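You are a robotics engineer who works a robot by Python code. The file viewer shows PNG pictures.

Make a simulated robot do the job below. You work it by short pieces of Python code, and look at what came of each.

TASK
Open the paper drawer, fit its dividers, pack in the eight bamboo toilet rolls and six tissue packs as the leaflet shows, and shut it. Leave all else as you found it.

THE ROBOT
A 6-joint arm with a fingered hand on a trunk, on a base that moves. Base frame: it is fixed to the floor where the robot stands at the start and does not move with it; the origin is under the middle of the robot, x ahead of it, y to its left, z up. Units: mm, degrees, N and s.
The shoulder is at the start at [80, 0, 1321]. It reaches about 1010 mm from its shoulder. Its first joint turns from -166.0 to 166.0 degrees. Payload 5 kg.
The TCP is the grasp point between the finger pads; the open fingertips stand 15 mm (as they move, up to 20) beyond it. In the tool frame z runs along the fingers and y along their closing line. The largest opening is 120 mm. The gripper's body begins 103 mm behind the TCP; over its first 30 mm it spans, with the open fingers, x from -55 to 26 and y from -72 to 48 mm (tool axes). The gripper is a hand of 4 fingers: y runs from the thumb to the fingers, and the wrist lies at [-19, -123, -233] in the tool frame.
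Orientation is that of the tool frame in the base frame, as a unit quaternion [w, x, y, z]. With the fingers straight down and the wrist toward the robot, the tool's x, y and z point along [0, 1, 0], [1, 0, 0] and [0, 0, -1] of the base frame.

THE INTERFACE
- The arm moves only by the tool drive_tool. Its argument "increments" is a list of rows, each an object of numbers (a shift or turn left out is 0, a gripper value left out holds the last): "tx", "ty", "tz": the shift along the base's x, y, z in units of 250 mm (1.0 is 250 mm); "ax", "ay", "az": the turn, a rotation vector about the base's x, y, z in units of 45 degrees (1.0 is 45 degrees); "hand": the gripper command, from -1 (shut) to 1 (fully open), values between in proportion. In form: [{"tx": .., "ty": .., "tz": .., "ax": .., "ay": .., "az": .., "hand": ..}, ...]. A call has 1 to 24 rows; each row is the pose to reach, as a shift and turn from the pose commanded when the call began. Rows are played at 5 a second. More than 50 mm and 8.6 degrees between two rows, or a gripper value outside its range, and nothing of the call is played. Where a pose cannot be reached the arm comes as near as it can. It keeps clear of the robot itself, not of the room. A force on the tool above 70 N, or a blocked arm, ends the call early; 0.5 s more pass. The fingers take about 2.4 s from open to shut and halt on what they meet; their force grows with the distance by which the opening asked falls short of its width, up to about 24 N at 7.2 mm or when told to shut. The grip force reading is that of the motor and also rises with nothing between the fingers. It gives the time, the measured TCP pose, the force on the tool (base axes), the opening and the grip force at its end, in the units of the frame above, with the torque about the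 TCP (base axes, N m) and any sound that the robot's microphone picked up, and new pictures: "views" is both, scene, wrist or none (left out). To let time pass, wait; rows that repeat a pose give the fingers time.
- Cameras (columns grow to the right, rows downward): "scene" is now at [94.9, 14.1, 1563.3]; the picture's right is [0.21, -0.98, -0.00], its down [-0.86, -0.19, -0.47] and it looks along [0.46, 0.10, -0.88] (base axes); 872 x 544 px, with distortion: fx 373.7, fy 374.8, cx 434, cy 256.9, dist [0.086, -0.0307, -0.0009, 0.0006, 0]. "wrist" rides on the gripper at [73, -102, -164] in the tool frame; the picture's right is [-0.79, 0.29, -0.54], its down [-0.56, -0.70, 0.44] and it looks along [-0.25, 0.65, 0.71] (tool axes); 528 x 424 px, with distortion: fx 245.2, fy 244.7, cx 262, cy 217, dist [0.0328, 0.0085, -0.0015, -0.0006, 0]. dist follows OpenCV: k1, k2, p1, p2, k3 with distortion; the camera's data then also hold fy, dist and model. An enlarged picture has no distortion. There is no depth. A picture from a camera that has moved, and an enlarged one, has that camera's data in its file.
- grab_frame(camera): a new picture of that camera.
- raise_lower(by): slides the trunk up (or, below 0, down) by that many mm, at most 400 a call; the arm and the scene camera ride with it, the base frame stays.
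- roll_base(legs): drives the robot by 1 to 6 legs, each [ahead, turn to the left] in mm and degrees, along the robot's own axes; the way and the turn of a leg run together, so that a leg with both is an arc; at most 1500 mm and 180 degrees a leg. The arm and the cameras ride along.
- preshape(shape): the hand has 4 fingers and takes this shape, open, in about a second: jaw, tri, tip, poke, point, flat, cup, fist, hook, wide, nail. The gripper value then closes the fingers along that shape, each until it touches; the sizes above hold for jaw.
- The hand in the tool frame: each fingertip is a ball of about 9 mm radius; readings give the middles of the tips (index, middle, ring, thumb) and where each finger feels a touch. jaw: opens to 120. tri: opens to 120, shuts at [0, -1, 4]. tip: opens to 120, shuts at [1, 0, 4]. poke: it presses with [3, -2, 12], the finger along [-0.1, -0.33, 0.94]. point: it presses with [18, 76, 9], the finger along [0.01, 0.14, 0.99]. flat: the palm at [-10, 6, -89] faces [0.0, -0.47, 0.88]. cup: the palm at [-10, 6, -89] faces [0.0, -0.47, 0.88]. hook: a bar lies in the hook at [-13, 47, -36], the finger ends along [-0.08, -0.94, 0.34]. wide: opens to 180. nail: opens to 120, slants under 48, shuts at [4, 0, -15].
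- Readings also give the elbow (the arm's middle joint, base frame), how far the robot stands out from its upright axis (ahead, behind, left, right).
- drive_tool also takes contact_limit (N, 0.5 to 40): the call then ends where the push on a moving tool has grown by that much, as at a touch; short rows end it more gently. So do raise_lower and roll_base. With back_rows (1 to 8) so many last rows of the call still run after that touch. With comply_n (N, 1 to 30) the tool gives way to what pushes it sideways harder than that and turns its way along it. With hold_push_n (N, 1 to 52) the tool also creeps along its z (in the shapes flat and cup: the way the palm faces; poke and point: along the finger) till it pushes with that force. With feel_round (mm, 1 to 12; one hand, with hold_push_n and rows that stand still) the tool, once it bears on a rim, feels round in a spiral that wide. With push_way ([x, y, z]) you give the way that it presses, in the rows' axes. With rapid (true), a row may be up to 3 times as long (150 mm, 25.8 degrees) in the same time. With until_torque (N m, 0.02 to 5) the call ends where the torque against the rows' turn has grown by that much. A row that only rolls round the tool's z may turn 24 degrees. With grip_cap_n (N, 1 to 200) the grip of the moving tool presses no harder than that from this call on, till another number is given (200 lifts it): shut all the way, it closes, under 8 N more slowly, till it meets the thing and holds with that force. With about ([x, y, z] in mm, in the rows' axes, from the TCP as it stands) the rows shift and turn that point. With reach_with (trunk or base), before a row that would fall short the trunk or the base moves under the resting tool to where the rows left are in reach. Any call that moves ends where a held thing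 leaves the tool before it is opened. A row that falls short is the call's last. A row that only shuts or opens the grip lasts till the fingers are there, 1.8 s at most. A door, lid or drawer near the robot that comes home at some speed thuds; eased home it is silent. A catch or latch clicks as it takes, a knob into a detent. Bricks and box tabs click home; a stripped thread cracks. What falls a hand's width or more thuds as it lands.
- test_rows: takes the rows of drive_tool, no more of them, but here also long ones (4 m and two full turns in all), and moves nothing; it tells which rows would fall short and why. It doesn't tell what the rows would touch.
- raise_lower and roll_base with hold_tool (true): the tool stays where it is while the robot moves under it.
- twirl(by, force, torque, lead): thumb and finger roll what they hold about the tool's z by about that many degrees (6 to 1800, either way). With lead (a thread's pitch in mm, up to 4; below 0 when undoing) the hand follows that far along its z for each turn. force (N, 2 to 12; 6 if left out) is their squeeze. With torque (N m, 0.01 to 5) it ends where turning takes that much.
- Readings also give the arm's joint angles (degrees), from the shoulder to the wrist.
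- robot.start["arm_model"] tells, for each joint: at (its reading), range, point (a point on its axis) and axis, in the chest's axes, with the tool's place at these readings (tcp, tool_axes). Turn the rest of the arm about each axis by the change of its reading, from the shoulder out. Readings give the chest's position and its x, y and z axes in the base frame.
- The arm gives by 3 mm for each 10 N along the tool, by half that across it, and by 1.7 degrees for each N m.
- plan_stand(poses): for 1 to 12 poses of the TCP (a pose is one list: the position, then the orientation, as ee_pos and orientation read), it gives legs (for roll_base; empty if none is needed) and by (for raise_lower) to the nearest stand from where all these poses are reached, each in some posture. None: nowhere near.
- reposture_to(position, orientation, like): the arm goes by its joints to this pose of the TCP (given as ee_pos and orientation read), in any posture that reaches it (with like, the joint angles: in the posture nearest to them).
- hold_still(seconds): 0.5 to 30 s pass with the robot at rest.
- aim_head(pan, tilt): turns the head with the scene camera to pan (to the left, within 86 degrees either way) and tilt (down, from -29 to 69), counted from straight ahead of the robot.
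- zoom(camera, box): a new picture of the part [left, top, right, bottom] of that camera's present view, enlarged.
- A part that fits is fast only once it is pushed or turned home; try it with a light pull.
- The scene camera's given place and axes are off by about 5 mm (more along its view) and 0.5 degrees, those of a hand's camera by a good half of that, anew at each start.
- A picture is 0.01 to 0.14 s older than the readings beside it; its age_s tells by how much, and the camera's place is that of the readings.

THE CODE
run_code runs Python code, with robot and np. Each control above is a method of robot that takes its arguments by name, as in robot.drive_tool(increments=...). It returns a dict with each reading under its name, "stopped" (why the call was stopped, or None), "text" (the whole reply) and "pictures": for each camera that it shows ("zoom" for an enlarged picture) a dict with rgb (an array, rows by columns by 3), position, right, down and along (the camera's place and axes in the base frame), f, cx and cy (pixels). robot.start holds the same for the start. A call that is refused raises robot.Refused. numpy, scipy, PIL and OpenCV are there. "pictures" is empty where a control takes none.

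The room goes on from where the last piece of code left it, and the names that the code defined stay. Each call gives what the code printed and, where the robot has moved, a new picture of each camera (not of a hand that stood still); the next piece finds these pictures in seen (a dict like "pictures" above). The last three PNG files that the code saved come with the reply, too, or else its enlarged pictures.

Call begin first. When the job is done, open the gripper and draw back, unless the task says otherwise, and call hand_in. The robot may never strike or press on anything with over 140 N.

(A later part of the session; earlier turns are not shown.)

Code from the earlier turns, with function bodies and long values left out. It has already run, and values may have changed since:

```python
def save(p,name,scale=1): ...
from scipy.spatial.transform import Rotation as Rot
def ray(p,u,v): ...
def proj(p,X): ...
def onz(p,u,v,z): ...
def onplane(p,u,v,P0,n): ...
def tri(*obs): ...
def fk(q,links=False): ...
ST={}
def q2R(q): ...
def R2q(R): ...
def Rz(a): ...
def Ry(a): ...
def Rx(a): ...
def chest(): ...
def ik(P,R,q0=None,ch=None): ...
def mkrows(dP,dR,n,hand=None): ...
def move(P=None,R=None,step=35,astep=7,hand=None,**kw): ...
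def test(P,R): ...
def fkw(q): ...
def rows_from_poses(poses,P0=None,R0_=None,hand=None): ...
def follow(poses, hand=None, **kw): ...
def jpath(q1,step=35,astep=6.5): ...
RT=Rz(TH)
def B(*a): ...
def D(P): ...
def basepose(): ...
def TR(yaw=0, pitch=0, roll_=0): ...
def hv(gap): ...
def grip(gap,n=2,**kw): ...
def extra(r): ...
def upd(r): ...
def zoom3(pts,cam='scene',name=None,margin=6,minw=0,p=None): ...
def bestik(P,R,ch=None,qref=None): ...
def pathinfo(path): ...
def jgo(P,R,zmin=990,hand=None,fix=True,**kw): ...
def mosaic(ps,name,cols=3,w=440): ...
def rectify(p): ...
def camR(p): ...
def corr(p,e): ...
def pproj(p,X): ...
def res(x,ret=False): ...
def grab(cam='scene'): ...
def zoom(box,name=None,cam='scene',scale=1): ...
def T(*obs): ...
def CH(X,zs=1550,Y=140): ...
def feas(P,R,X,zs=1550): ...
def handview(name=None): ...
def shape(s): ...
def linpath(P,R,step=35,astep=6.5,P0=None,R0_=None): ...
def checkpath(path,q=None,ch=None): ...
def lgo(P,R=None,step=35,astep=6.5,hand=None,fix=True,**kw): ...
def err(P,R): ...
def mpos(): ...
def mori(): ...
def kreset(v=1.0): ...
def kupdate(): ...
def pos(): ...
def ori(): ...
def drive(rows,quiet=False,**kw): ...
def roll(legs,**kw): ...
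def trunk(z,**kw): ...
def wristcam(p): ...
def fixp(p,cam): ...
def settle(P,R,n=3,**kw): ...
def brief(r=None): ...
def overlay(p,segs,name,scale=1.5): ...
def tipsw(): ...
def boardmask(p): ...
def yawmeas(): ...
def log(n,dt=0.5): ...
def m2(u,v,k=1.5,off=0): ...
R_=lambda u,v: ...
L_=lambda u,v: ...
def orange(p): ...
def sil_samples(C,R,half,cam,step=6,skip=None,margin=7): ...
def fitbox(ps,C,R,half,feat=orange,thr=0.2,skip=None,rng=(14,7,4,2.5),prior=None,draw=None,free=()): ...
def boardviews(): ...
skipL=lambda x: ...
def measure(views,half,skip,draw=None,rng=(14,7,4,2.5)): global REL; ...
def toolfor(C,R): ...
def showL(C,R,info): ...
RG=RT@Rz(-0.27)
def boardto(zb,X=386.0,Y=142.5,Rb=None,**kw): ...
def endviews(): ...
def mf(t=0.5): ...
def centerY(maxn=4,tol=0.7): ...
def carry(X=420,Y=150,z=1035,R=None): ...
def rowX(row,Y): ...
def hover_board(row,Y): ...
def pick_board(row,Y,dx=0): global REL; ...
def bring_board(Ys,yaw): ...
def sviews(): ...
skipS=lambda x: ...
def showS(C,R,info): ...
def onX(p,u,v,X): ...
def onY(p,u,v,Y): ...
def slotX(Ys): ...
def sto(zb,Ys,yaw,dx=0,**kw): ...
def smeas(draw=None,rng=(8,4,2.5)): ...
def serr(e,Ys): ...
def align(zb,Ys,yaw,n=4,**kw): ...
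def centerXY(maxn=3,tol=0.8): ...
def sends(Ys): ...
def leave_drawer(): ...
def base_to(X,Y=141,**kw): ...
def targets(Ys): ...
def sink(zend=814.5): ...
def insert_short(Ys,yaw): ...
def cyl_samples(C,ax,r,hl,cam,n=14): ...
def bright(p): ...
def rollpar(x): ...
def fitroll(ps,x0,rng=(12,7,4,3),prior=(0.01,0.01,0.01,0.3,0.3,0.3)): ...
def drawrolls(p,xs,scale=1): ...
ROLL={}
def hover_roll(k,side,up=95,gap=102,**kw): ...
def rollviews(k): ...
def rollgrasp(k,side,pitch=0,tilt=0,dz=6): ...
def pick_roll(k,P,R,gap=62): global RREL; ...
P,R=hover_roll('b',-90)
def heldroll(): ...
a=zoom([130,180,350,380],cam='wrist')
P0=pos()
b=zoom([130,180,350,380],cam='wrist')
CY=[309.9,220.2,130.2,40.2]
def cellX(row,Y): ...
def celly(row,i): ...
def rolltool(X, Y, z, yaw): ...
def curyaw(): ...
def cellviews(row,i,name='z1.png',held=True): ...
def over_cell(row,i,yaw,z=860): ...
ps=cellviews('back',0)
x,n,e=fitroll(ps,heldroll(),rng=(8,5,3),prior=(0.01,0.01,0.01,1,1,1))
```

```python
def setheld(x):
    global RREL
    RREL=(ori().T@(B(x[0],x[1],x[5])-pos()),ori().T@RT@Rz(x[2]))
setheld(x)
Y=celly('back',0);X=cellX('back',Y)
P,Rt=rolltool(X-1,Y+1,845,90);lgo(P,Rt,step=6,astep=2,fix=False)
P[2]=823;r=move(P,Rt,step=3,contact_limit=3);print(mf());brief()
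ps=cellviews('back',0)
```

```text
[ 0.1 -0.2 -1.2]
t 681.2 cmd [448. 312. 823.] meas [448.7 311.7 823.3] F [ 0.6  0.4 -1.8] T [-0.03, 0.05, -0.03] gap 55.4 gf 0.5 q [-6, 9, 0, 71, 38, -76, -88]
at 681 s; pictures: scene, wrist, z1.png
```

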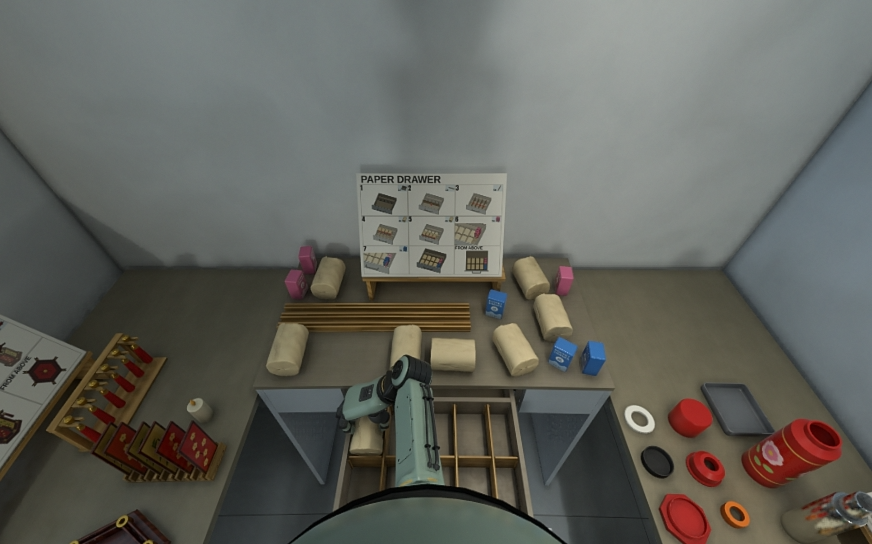

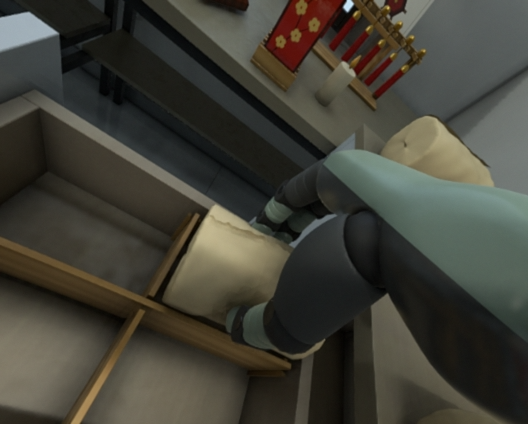

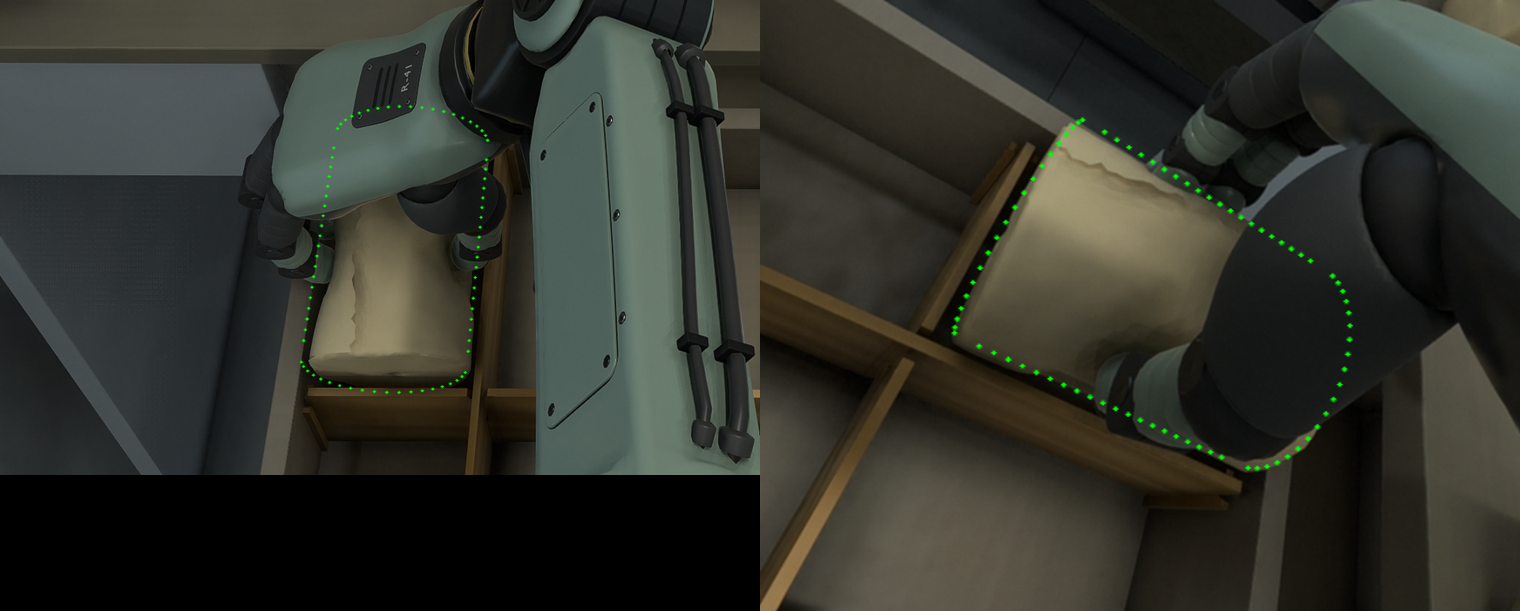

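```python
r=grip(86,2);print(extra(r));upd(robot.hold_still(seconds=0.5));print(extra(ST));brief()
move(pos()+[0,0,70],ori(),step=12)
upd(robot.hold_still(seconds=0.5))
ps=cellviews('back',0,held=False)
```

```text
[]
[]
t 682.9 cmd [448. 312. 823.] meas [448.7 311.7 823.2] F [0.7 0.3 0.3] T [0.0, -0.01, 0.02] gap 88.2 gf 0.1 q [-6, 9, 0, 71, 38, -76, -88]
at 685 s; pictures: scene, wrist, z1.png
```

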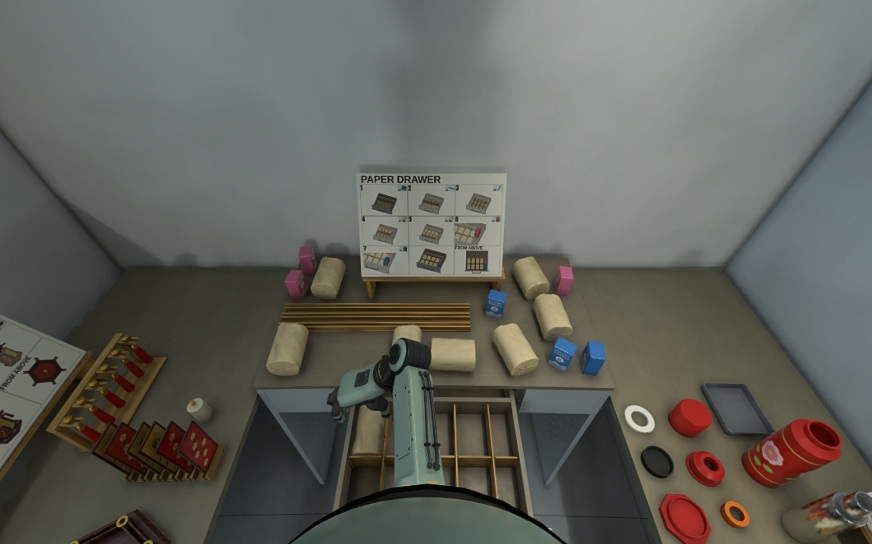

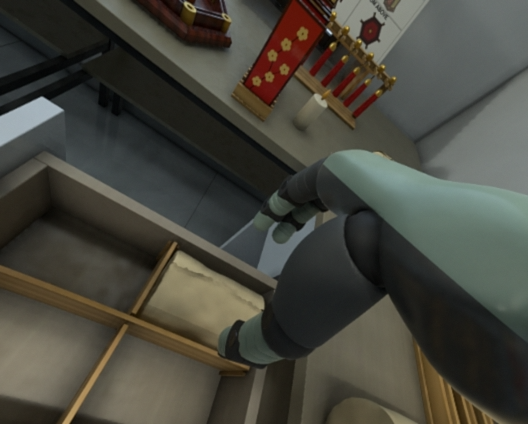

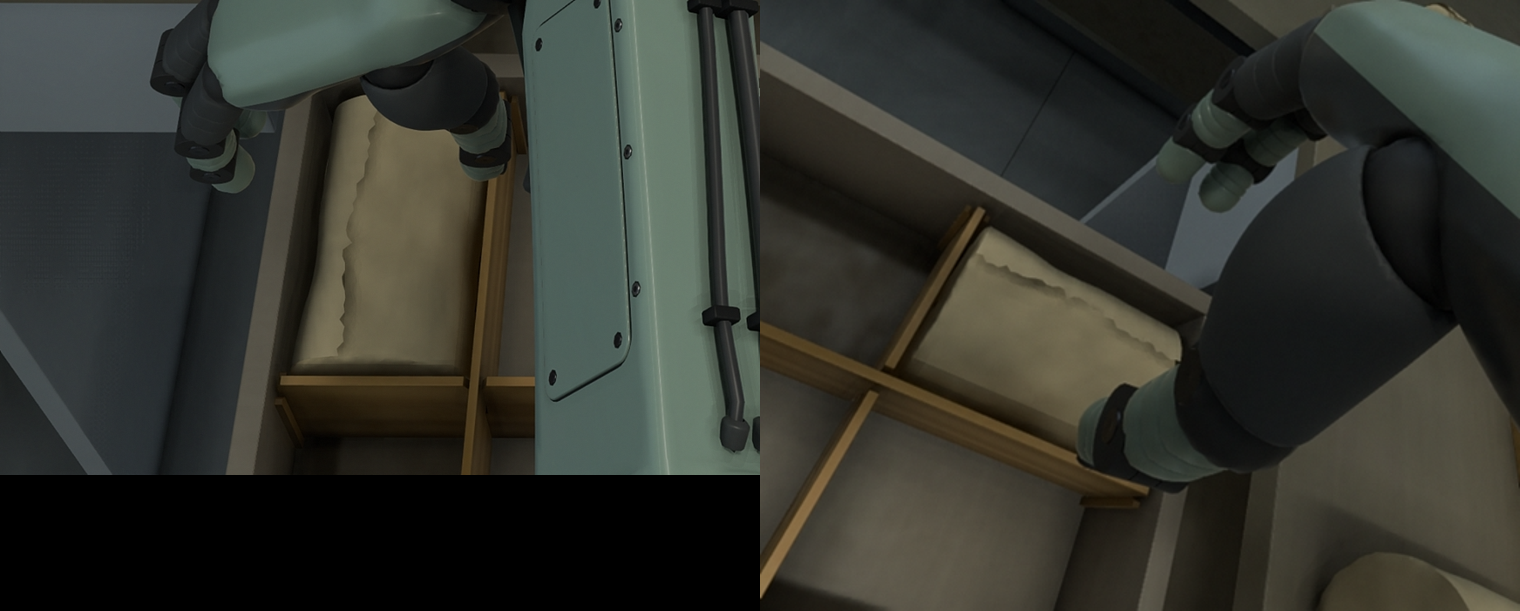

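```python
def out_of_drawer():
    P=D(pos());y=curyaw()
    lgo(B(P[0],P[1],max(P[2],910)),None,fix=False)
    lgo(B(450,(P[1]+150)/2,995),TR(y*0.35),fix=False)
def refit_held(row,i):
    ps=cellviews(row,i)
    x0=heldroll();x,n,e=fitroll(ps,x0,rng=(8,5,3),prior=(0.01,0.01,0.01,1,1,1));print(x0,x,n,round(e,2))
    mosaic([drawrolls(p,[x]) for p in ps],'z1.png',2,760)
    return x
out_of_drawer()
P,R=hover_roll('d',-90)
f=pick_roll('d',P,R,60)
save(drawrolls(grab('wrist'),[heldroll()]),'z2.png',1.2)
assert f[2]<-0.7
move(pos()+[0,0,80],ori(),step=15)
over_cell('back',1,90)
x=refit_held('back',1)
```

```text
t 691.8 cmd [ 604.9   89.7 1004. ] meas [ 605.5   89.9 1004.1] F [ 0.1 -0.9 -0.1] T [-0.03, -0.02, -0.02] gap 104.0 gf 0.1 q [8, 12, 0, 98, 3, -73, -5]
t 698.3 cmd [604.7  89.8 909.1] meas [603.8  90.4 909.8] F [ 0.4 -1.2 -0.3] T [-0.0, 0.01, -0.02] gap 67.0 gf 2.6 q [8, 10, 0, 84, 4, -58, -6]
[[12.2, 40.9, 4.7], [-11.2, 40.6, 5.4], [-33.6, -7.6, -66.0], [0.2, -45.3, 4.1]] None
before [-0.  -0.1 -0.1] lifted [-0.1 -0.  -1.3] 60.6 1.5
t 713.0 cmd [452.2 219.8 869.9] meas [451.6 220.1 868.9] F [-0.3 -0.2 -0.2] T [0.01, -0.03, 0.0] gap 60.4 gf 1.4 q [6, 10, 0, 78, 37, -92, -95]
[452.3 220.  179.7  41.  114.  859.8] [449.8 216.5 182.3  42.7 117.8 868.1] 42 0.69
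at 713 s; pictures: scene, wrist, z2.png, z1.png
```

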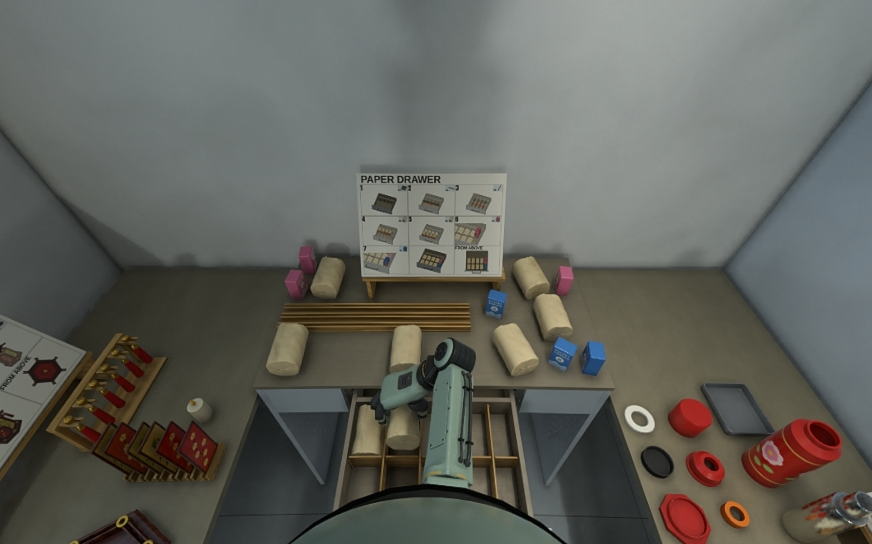

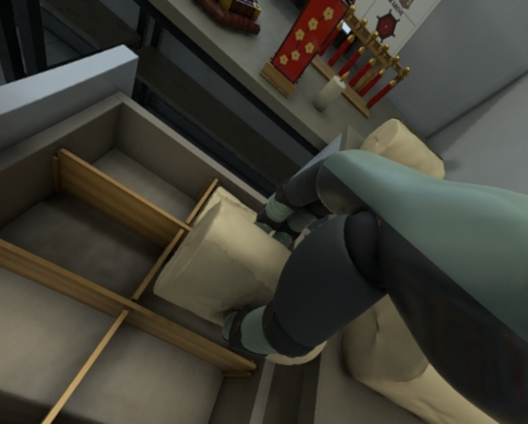

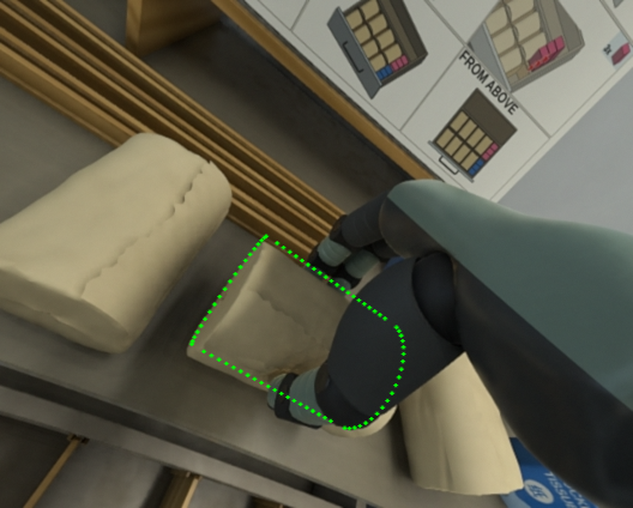

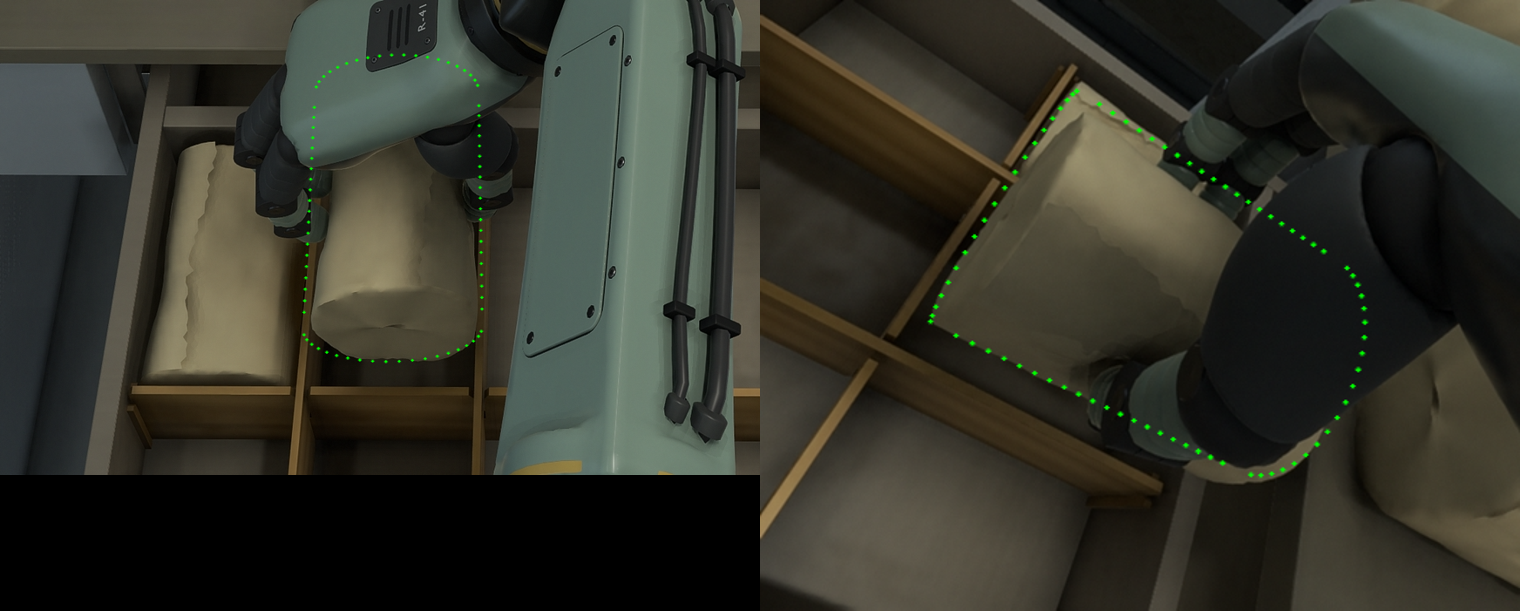

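```python
x[5]=860;x[0]=451.5;setheld(x)
def lower_roll(row,i,yaw,ztcp,dx=0,dy=0):
    Y=celly(row,i);X=cellX(row,Y)
    P,Rt=rolltool(X+dx,Y+dy,845,yaw);lgo(P,Rt,step=6,astep=2,fix=False)
    P[2]=ztcp;r=move(P,Rt,step=3,contact_limit=3);print(mf());brief()
    return cellviews(row,i)
def release_roll(row,i):
    r=grip(86,2);e=extra(r);upd(robot.hold_still(seconds=0.5));print(e,extra(ST))
    move(pos()+[0,0,75],ori(),step=12)
    upd(robot.hold_still(seconds=0.5))
    return cellviews(row,i,'z2.png',held=False)
ps=lower_roll('back',1,90,815)
```

```text
[ 0.2  0.2 -0.9]
t 717.8 cmd [453.6 223.1 814.9] meas [454.3 223.2 814. ] F [-0.8  0.1 -0.8] T [0.01, -0.01, -0.01] gap 60.4 gf 0.7 q [5, 11, 0, 67, 38, -82, -99]
at 718 s; pictures: scene, wrist, z1.png
```

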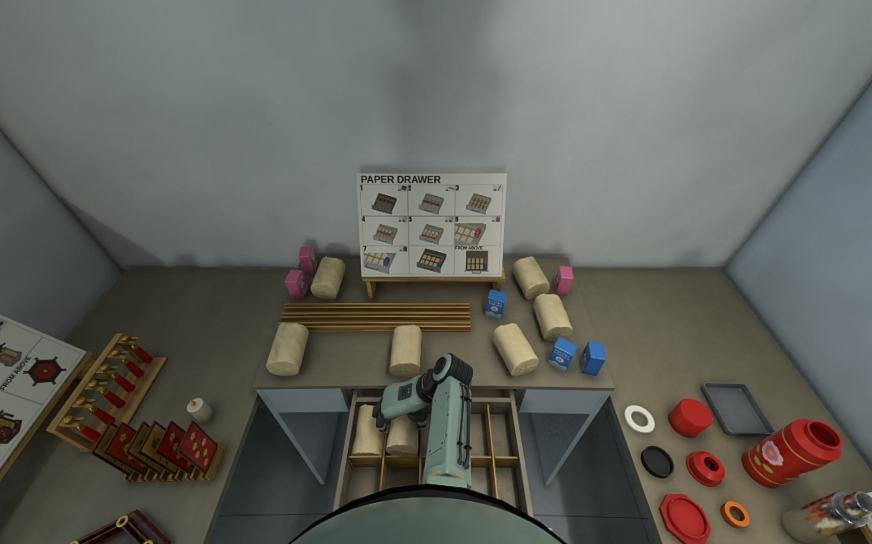

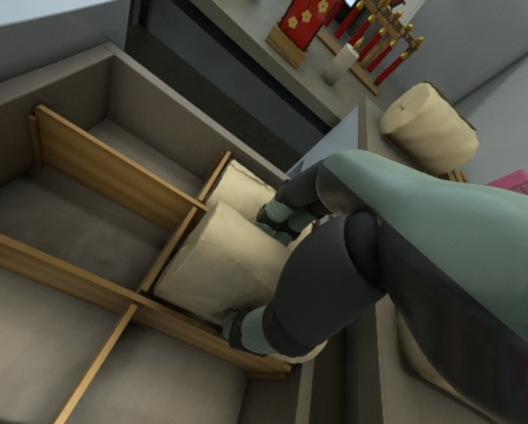

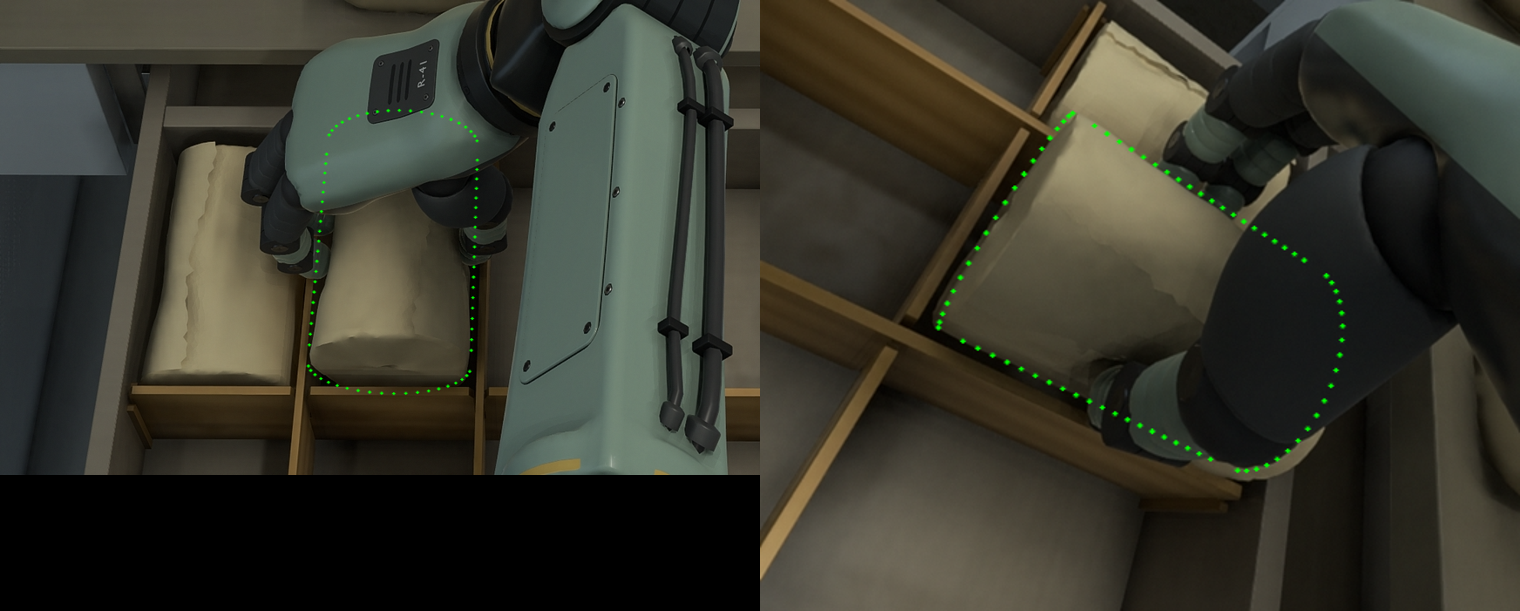

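```python
ps=release_roll('back',1)
out_of_drawer()
for k,side in [('c',90),('c',-90),('a',90),('a',-90),('e',90),('e',-90),('f',90),('f',-90)]:
    P,R=rollgrasp(k,side)
    for X in (-30,50,130,210):
        a=feas(P,R,X);b=feas(P+[0,0,95],R,X)
        print(k,side,X,a[0].round().astype(int),round(a[1],1),'| up',b[0].round().astype(int),round(b[1],1))
```

```text
[] []
c 90 -30 [  5  33   0  49  37 -86 -98] 0.0 | up [  5  31   0  68  38 -99 -87] 0.0
c 90 50 [  5  18   0  72  37 -93 -93] 0.0 | up [   5   19    0   88   39 -106  -83] 0.0
c 90 130 [  6   6   0  89  37 -97 -91] 0.0 | up [   6    8    0  103   40 -110  -81] 0.0
c 90 210 [  8  -5   0 101  37 -99 -91] 0.0 | up [   8   -3    0  116   40 -112  -81] 0.0
c -90 -30 [-20  33   0  49 -34 -96 112] 0.0 | up [ -20   31    0   69  -37 -110  101] 0.0
c -90 50 [ -23   19    0   72  -35 -105  109] 0.0 | up [ -23   18    0   88  -38 -115   99] 9.2
c -90 130 [ -27    8    0   87  -35 -110  110] 0.0 | up [ -27    5    0  104  -39 -115  100] 29.1
c -90 210 [ -33   -2    0   98  -33 -115  114] 0.3 | up [ -32   -7    0  117  -37 -115  105] 42.9
a 90 -30 [-25  52   0  12  42 -53 -89] 16.4 | up [-25  47   0  40  35 -73 -74] 0.0
a 90 50 [-28  34   0  48  36 -67 -74] 0.0 | up [-28  31   0  67  33 -82 -64] 0.0
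a 90 130 [-32  20   0  69  33 -72 -65] 0.0 | up [-32  21   0  85  31 -86 -57] 0.0
a 90 210 [-38  10   0  84  31 -73 -58] 0.0 | up [-38  12   0  98  29 -87 -50] 0.0
a -90 -30 [-43  55   0  12 -27 -78 136] 68.8 | up [-43  62   0  12 -27 -89 134] 42.1
a -90 50 [-48  54   0  12 -25 -85 141] 37.6 | up [-48  60   0  12 -25 -97 138] 10.6
a -90 130 [-53  52   0  12 -22 -92 145] 10.6 | up [ -53   46    0   41  -25 -115  136] 4.2
a -90 210 [ -59   38    0   39  -20 -108  146] 0.0 | up [ -59   51    0   25  -21 -115  146] 39.3
e 90 -30 [  28   54    0   12   24  -85 -142] 42.3 | up [  28   61    0   12   25  -97 -139] 15.9
e 90 50 [  31   52    0   12   23  -92 -145] 5.8 | up [  31   45    0   42   26 -115 -134] 9.0
e 90 130 [  35   31    0   52   23 -113 -141] 0.0 | up [  35   50    0   24   23 -115 -141] 57.0
e 90 210 [  40   19    0   70   21 -115 -143] 29.5 | up [  40   57    0    2   19 -112 -151] 90.2
e -90 -30 [ 12  22   0  67 -33 -71  65] 0.0 | up [ 12  22   0  83 -31 -85  56] 0.0
e -90 50 [ 14  10   0  85 -32 -74  60] 0.0 | up [ 14  11   0  99 -30 -88  52] 0.0
e -90 130 [ 17  -1   0  98 -30 -75  56] 0.0 | up [ 17   0   0 112 -29 -89  48] 0.0
e -90 210 [ 22 -12   0 108 -29 -72  52] 0.0 | up [ 22 -10   0 123 -27 -87  44] 0.0
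f 90 -30 [  33   57    0   12   29  -67 -136] 118.5 | up [  33   63    0   12   28  -78 -132] 92.9
f 90 50 [  36   56    0   12   27  -76 -138] 80.7 | up [  37   62    0   12   27  -87 -134] 55.0
f 90 130 [  40   54    0   12   25  -83 -140] 46.3 | up [  41   61    0   12   26  -95 -137] 20.0
f 90 210 [  45   53    0   12   23  -90 -144] 15.4 | up [  45   47    0   39   25 -113 -135] 0.0
f -90 -30 [ 20  53   0  12 -42 -49  89] 36.5 | up [ 19  60   0  12 -39 -61  83] 3.8
f -90 50 [ 22  41   0  34 -38 -63  79] 0.0 | up [ 22  36   0  59 -34 -79  66] 0.0
f -90 130 [ 25  24   0  63 -34 -71  68] 0.0 | up [ 25  24   0  80 -32 -85  59] 0.0
f -90 210 [ 29  13   0  81 -32 -74  61] 0.0 | up [ 29  14   0  95 -31 -87  53] 0.0
at 725 s; pictures: scene, wrist, z2.png
```

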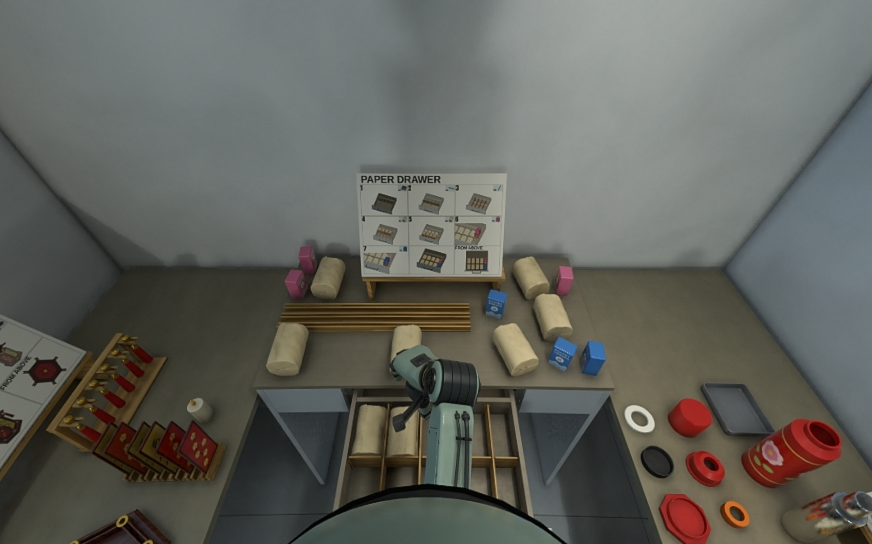

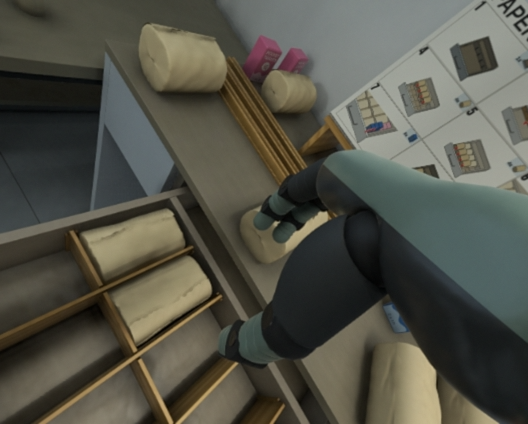

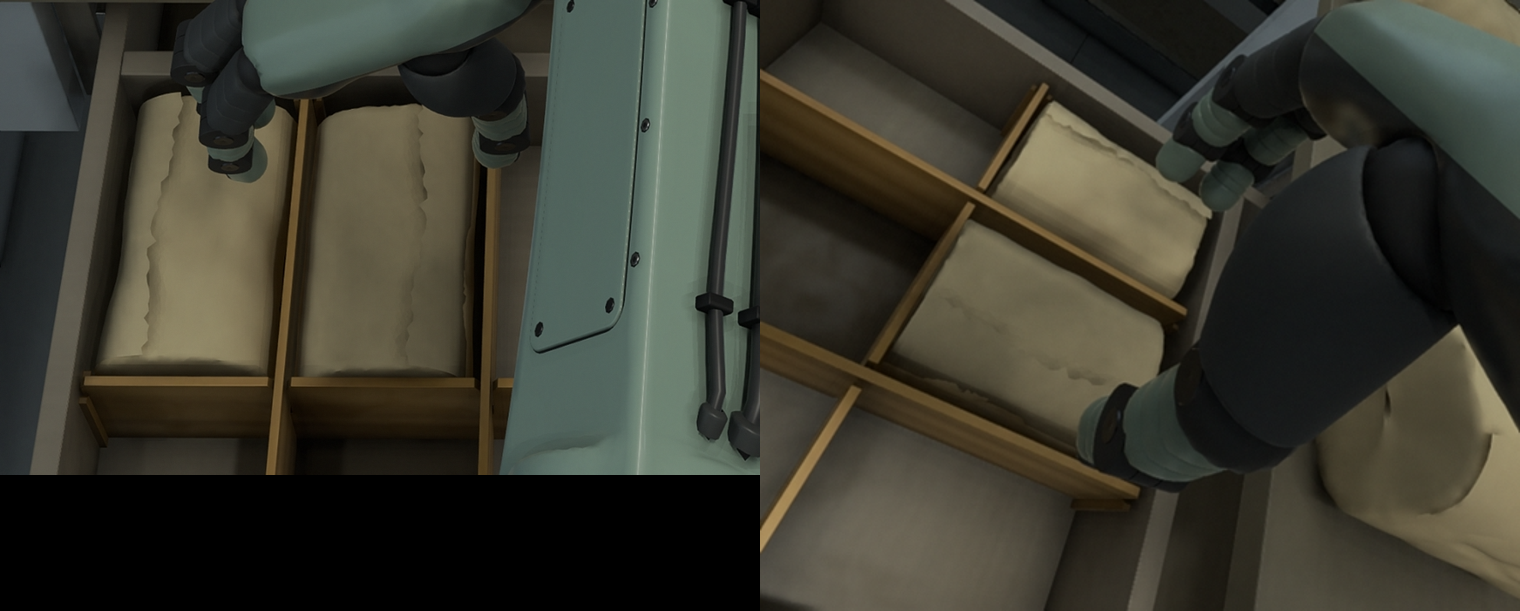

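```python
base_to(-25)
def prior_held():
    # the two fingers push the roll about 3 mm toward the thumb and turn it a little
    global RREL
    RREL=(RREL[0]+np.array([0,-3.2,0]),Rz(-2.5)@RREL[1])
P,R=hover_roll('c',90)
f=pick_roll('c',P,R,61)
assert f[2]<-0.7
prior_held()
save(drawrolls(grab('wrist'),[heldroll()]),'z2.png',1.2)
move(pos()+[0,0,65],ori(),step=15)
over_cell('back',2,90)
ps=cellviews('back',2)
```

```text
desk frame (array([-23.3, 141.7]), 0.0)
t 731.0 cmd [ 615.6  217.3 1004. ] meas [ 616.5  217.2 1004.1] F [ 0.4 -0.1 -0.2] T [0.03, 0.01, -0.03] gap 103.9 gf 0.1 q [4, 30, 0, 70, 38, -100, -87]
t 738.2 cmd [615.2 217.5 909. ] meas [614.2 218.8 908.6] F [ 0.  -0.2 -0.3] T [0.01, 0.01, 0.0] gap 59.5 gf 1.2 q [4, 32, 0, 52, 37, -86, -97]
[[10.7, 36.9, 4.1], [-11.6, 38.6, 5.2], [-33.8, -7.6, -73.8], [-0.4, -42.4, 4.5]] None
before [0.5 0.1 0. ] lifted [ 0.1  0.2 -1.3] 60.8 0.7
t 751.7 cmd [452.2 133.2 869.7] meas [452.7 132.8 868.4] F [-0.5 -0.5 -1.3] T [-0.0, 0.01, 0.0] gap 61.1 gf 1.0 q [18, 8, 0, 81, 36, -98, -102]
at 752 s; pictures: scene, wrist, z2.png, z1.png
```

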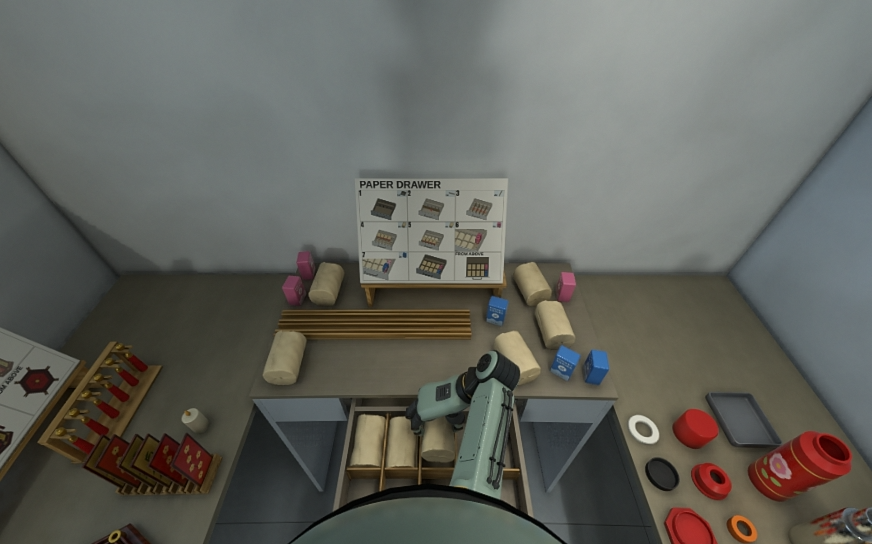

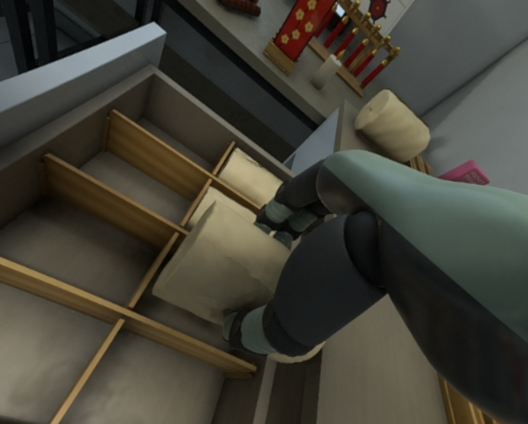

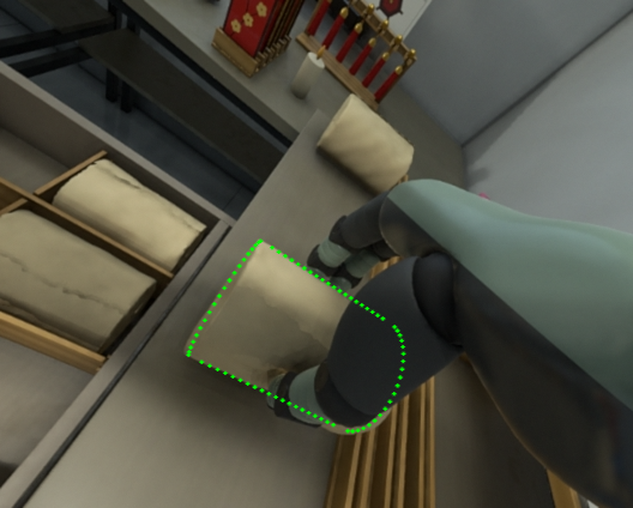

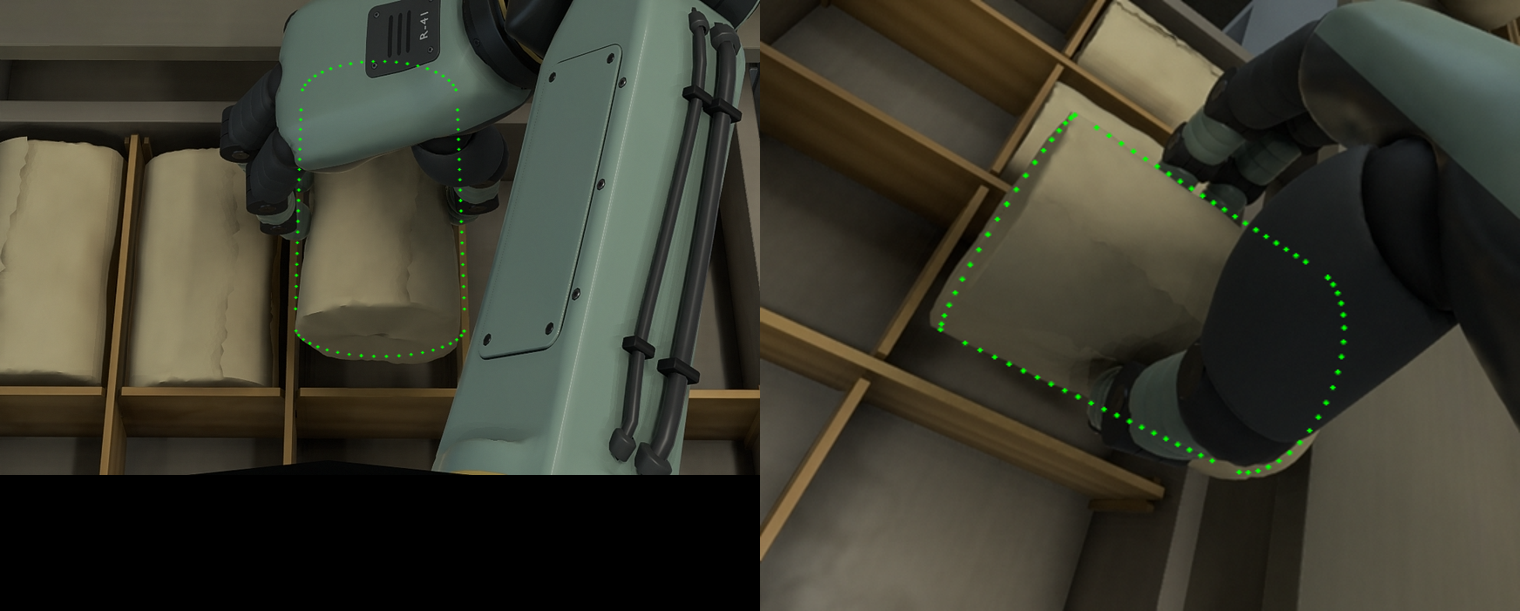

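```python
ps=lower_roll('back',2,90,815,dx=0.5,dy=-0.5)
assert ST['mean force'][2]<0.5 and abs(pos()[2]-815)<2
ps=release_roll('back',2)
out_of_drawer()
lgo(B(520,20,1005),TR(-30),fix=False)
P,R=hover_roll('e',-90)
```

```text
[-0.2  0.4 -1.1]
t 756.8 cmd [452.6 132.8 815. ] meas [452.7 132.8 815.1] F [ 0.2  0.3 -1.2] T [0.01, 0.03, 0.0] gap 61.1 gf 0.6 q [18, 9, 0, 70, 36, -90, -109]
[] []
t 771.1 cmd [ 621.6  -81.1 1003.9] meas [ 621.4  -81.6 1003.7] F [-0.1 -0.7  0.1] T [0.01, 0.01, -0.02] gap 103.7 gf 0.0 q [12, 21, 0, 85, -31, -85, 56]
at 771 s; pictures: scene, wrist, z2.png, z1.png
```

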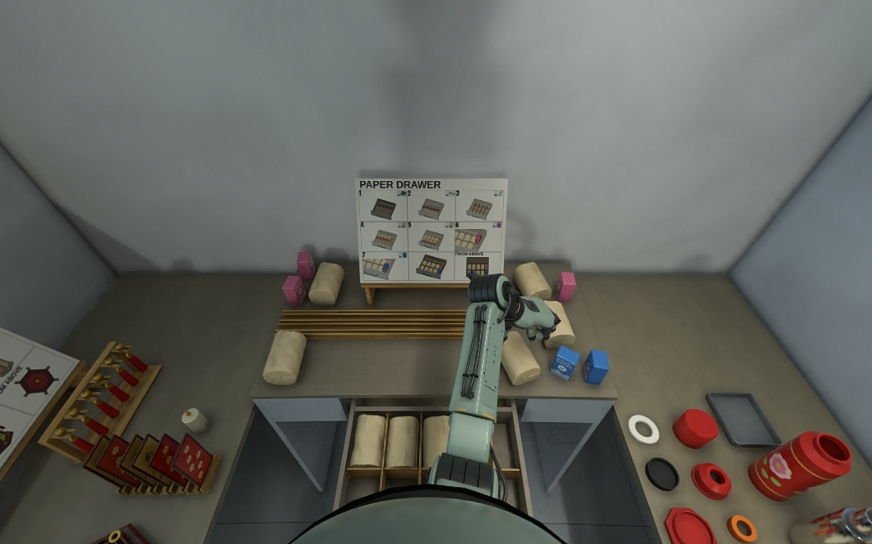

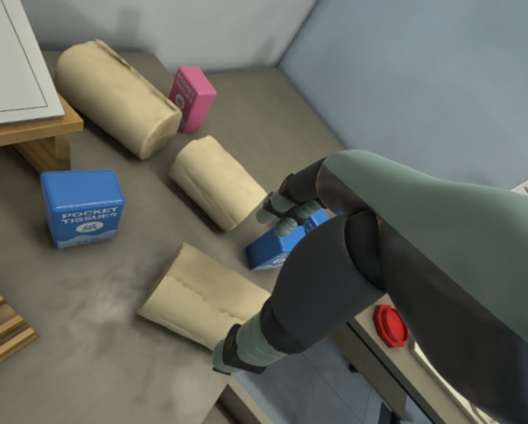

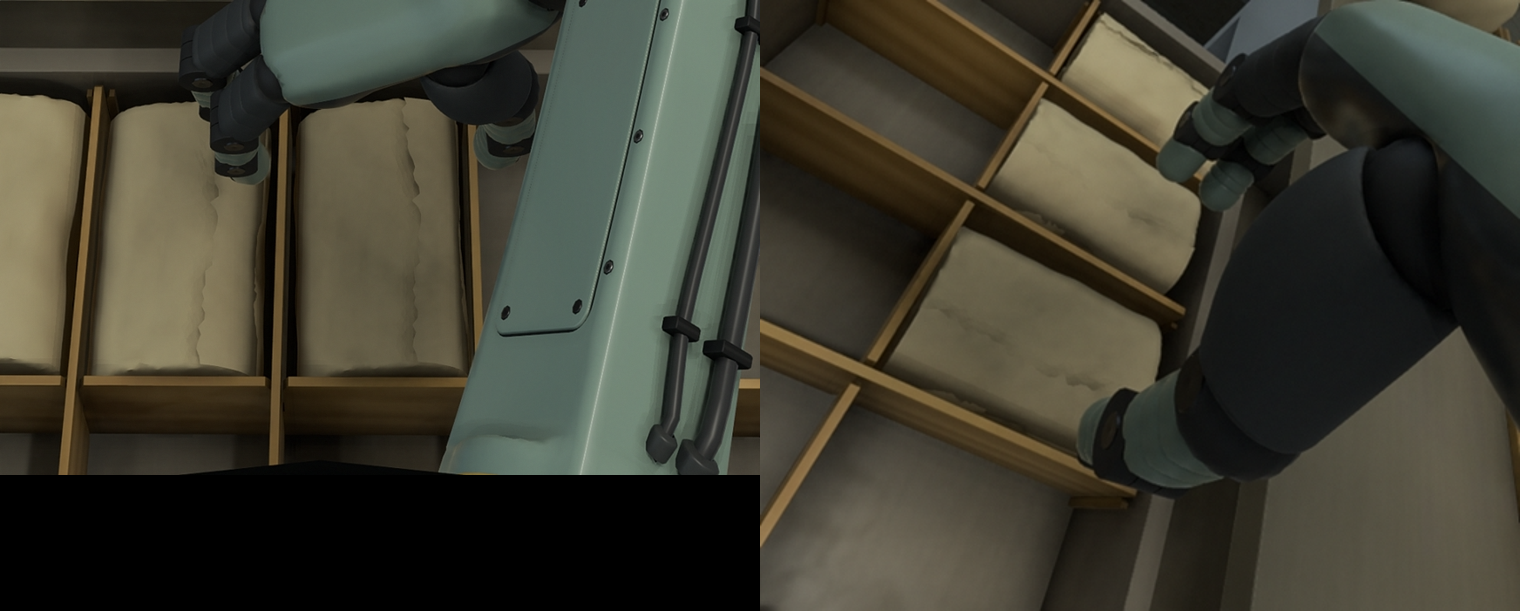

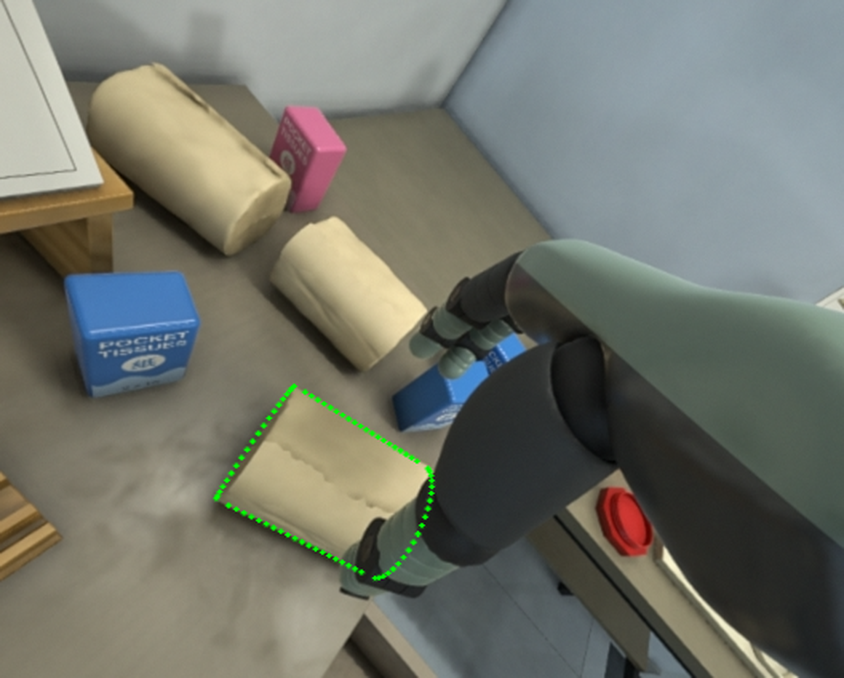

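```python
grip(97,1)
f=pick_roll('e',P,R,61)
assert f[2]<-0.7
prior_held()
save(drawrolls(grab('wrist'),[heldroll()]),'z2.png',1.2)
move(pos()+[0,0,70],ori(),step=15)
over_cell('back',3,-90)
ps=cellviews('back',3)
```

```text
t 779.5 cmd [621.6 -80.9 909.2] meas [621.4 -81.  910.2] F [-0.  -1.2 -0.5] T [-0.01, 0.01, 0.03] gap 61.7 gf 2.6 q [12, 20, 0, 70, -33, -72, 64]
[[10.5, 40.0, 4.5], [-11.1, 39.1, 5.2], [-32.8, -7.6, -67.9], [0.3, -41.3, 3.3]] None
before [-0.1 -0.2  0. ] lifted [ 0.1  0.1 -1.2] 61.4 1.6
t 792.1 cmd [451.6  36.7 870.2] meas [452.2  36.8 870.3] F [-0.3  0.4 -0.8] T [0.0, -0.01, 0.01] gap 61.4 gf 1.0 q [-3, 0, 0, 90, -37, -94, 94]
at 792 s; pictures: scene, wrist, z2.png, z1.png
```

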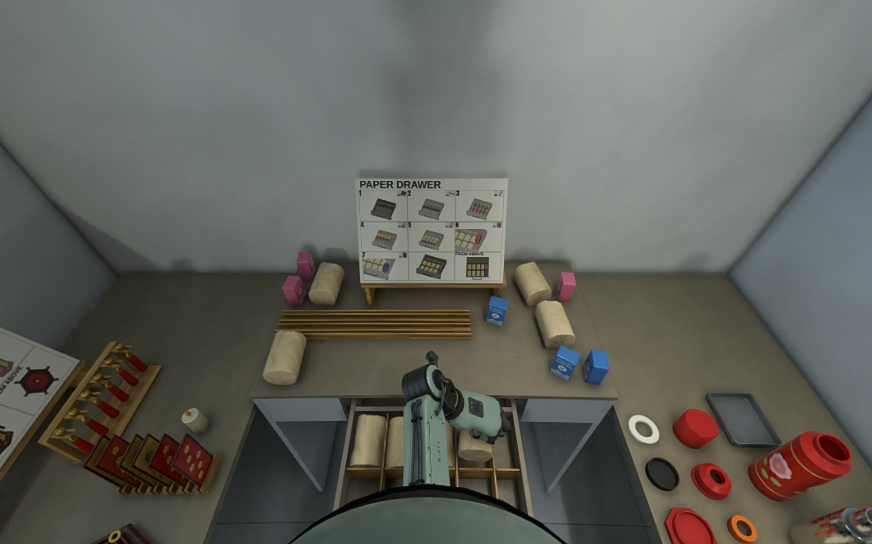

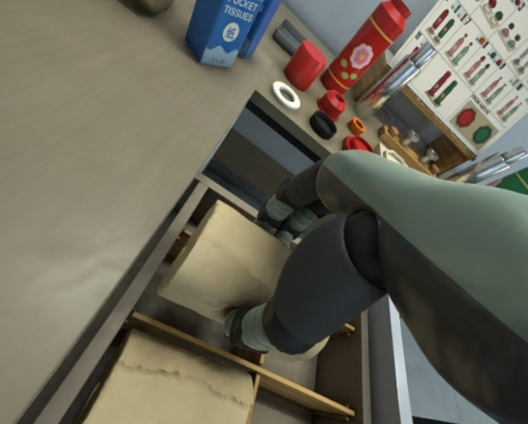

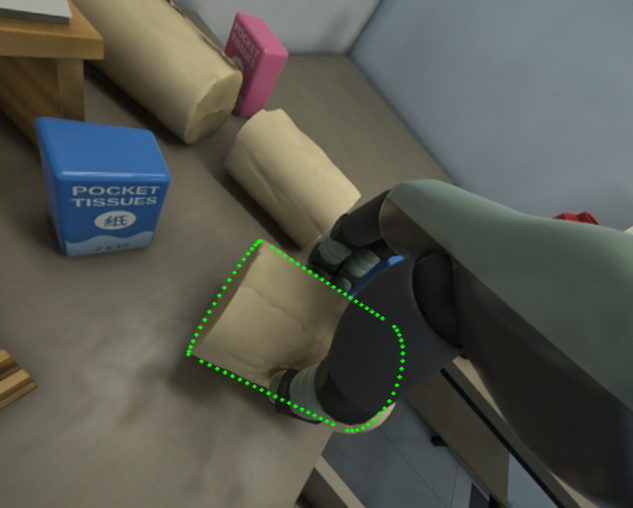

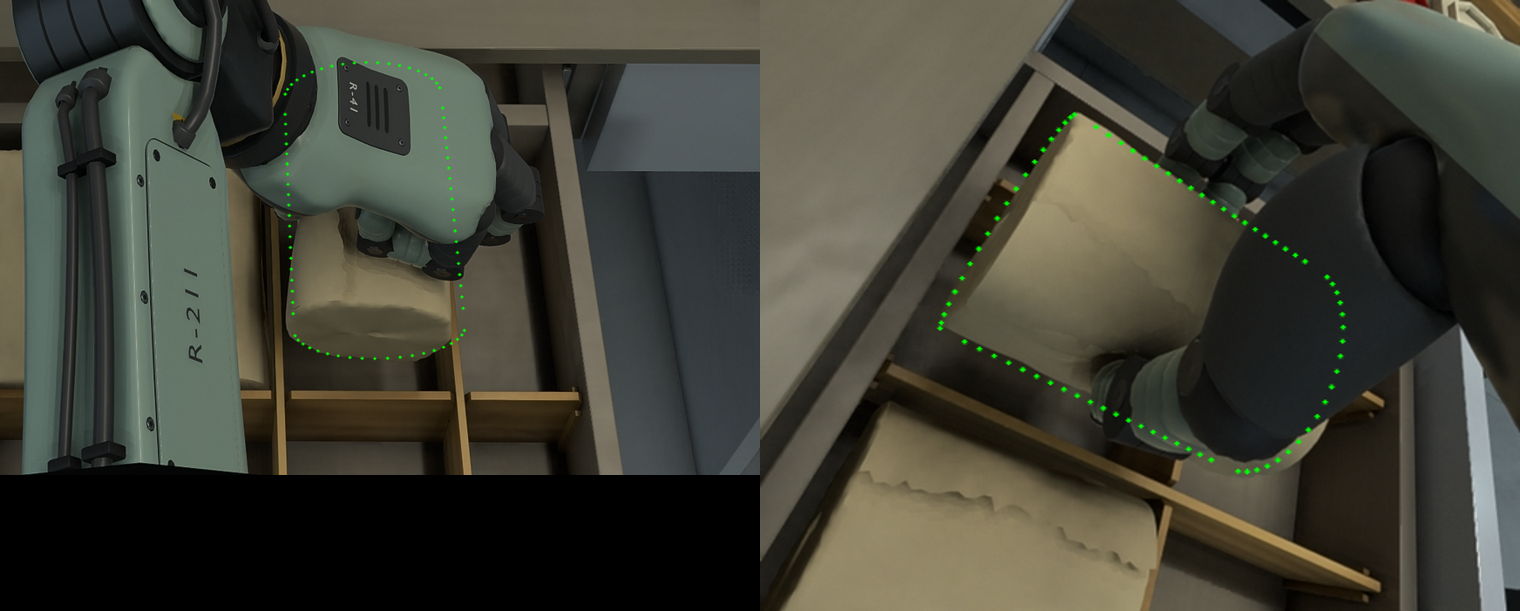

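```python
x=heldroll();x[0]-=1.5;x[1]+=1.3;x[2]-=1.5;setheld(x)
ps=lower_roll('back',3,-90,815)
assert ST['mean force'][2]<0.5 and abs(pos()[2]-815)<2
ps=release_roll('back',3)
out_of_drawer()
```

```text
[ 0.1  0.4 -1.2]
t 797.3 cmd [453.1  35.9 814.7] meas [453.1  37.9 813.2] F [-0.3  0.2 -2.2] T [-0.04, -0.01, 0.03] gap 61.7 gf 1.8 q [-3, 2, 0, 78, -37, -85, 99]
[] []
at 804 s; pictures: scene, wrist, z1.png, z2.png
```

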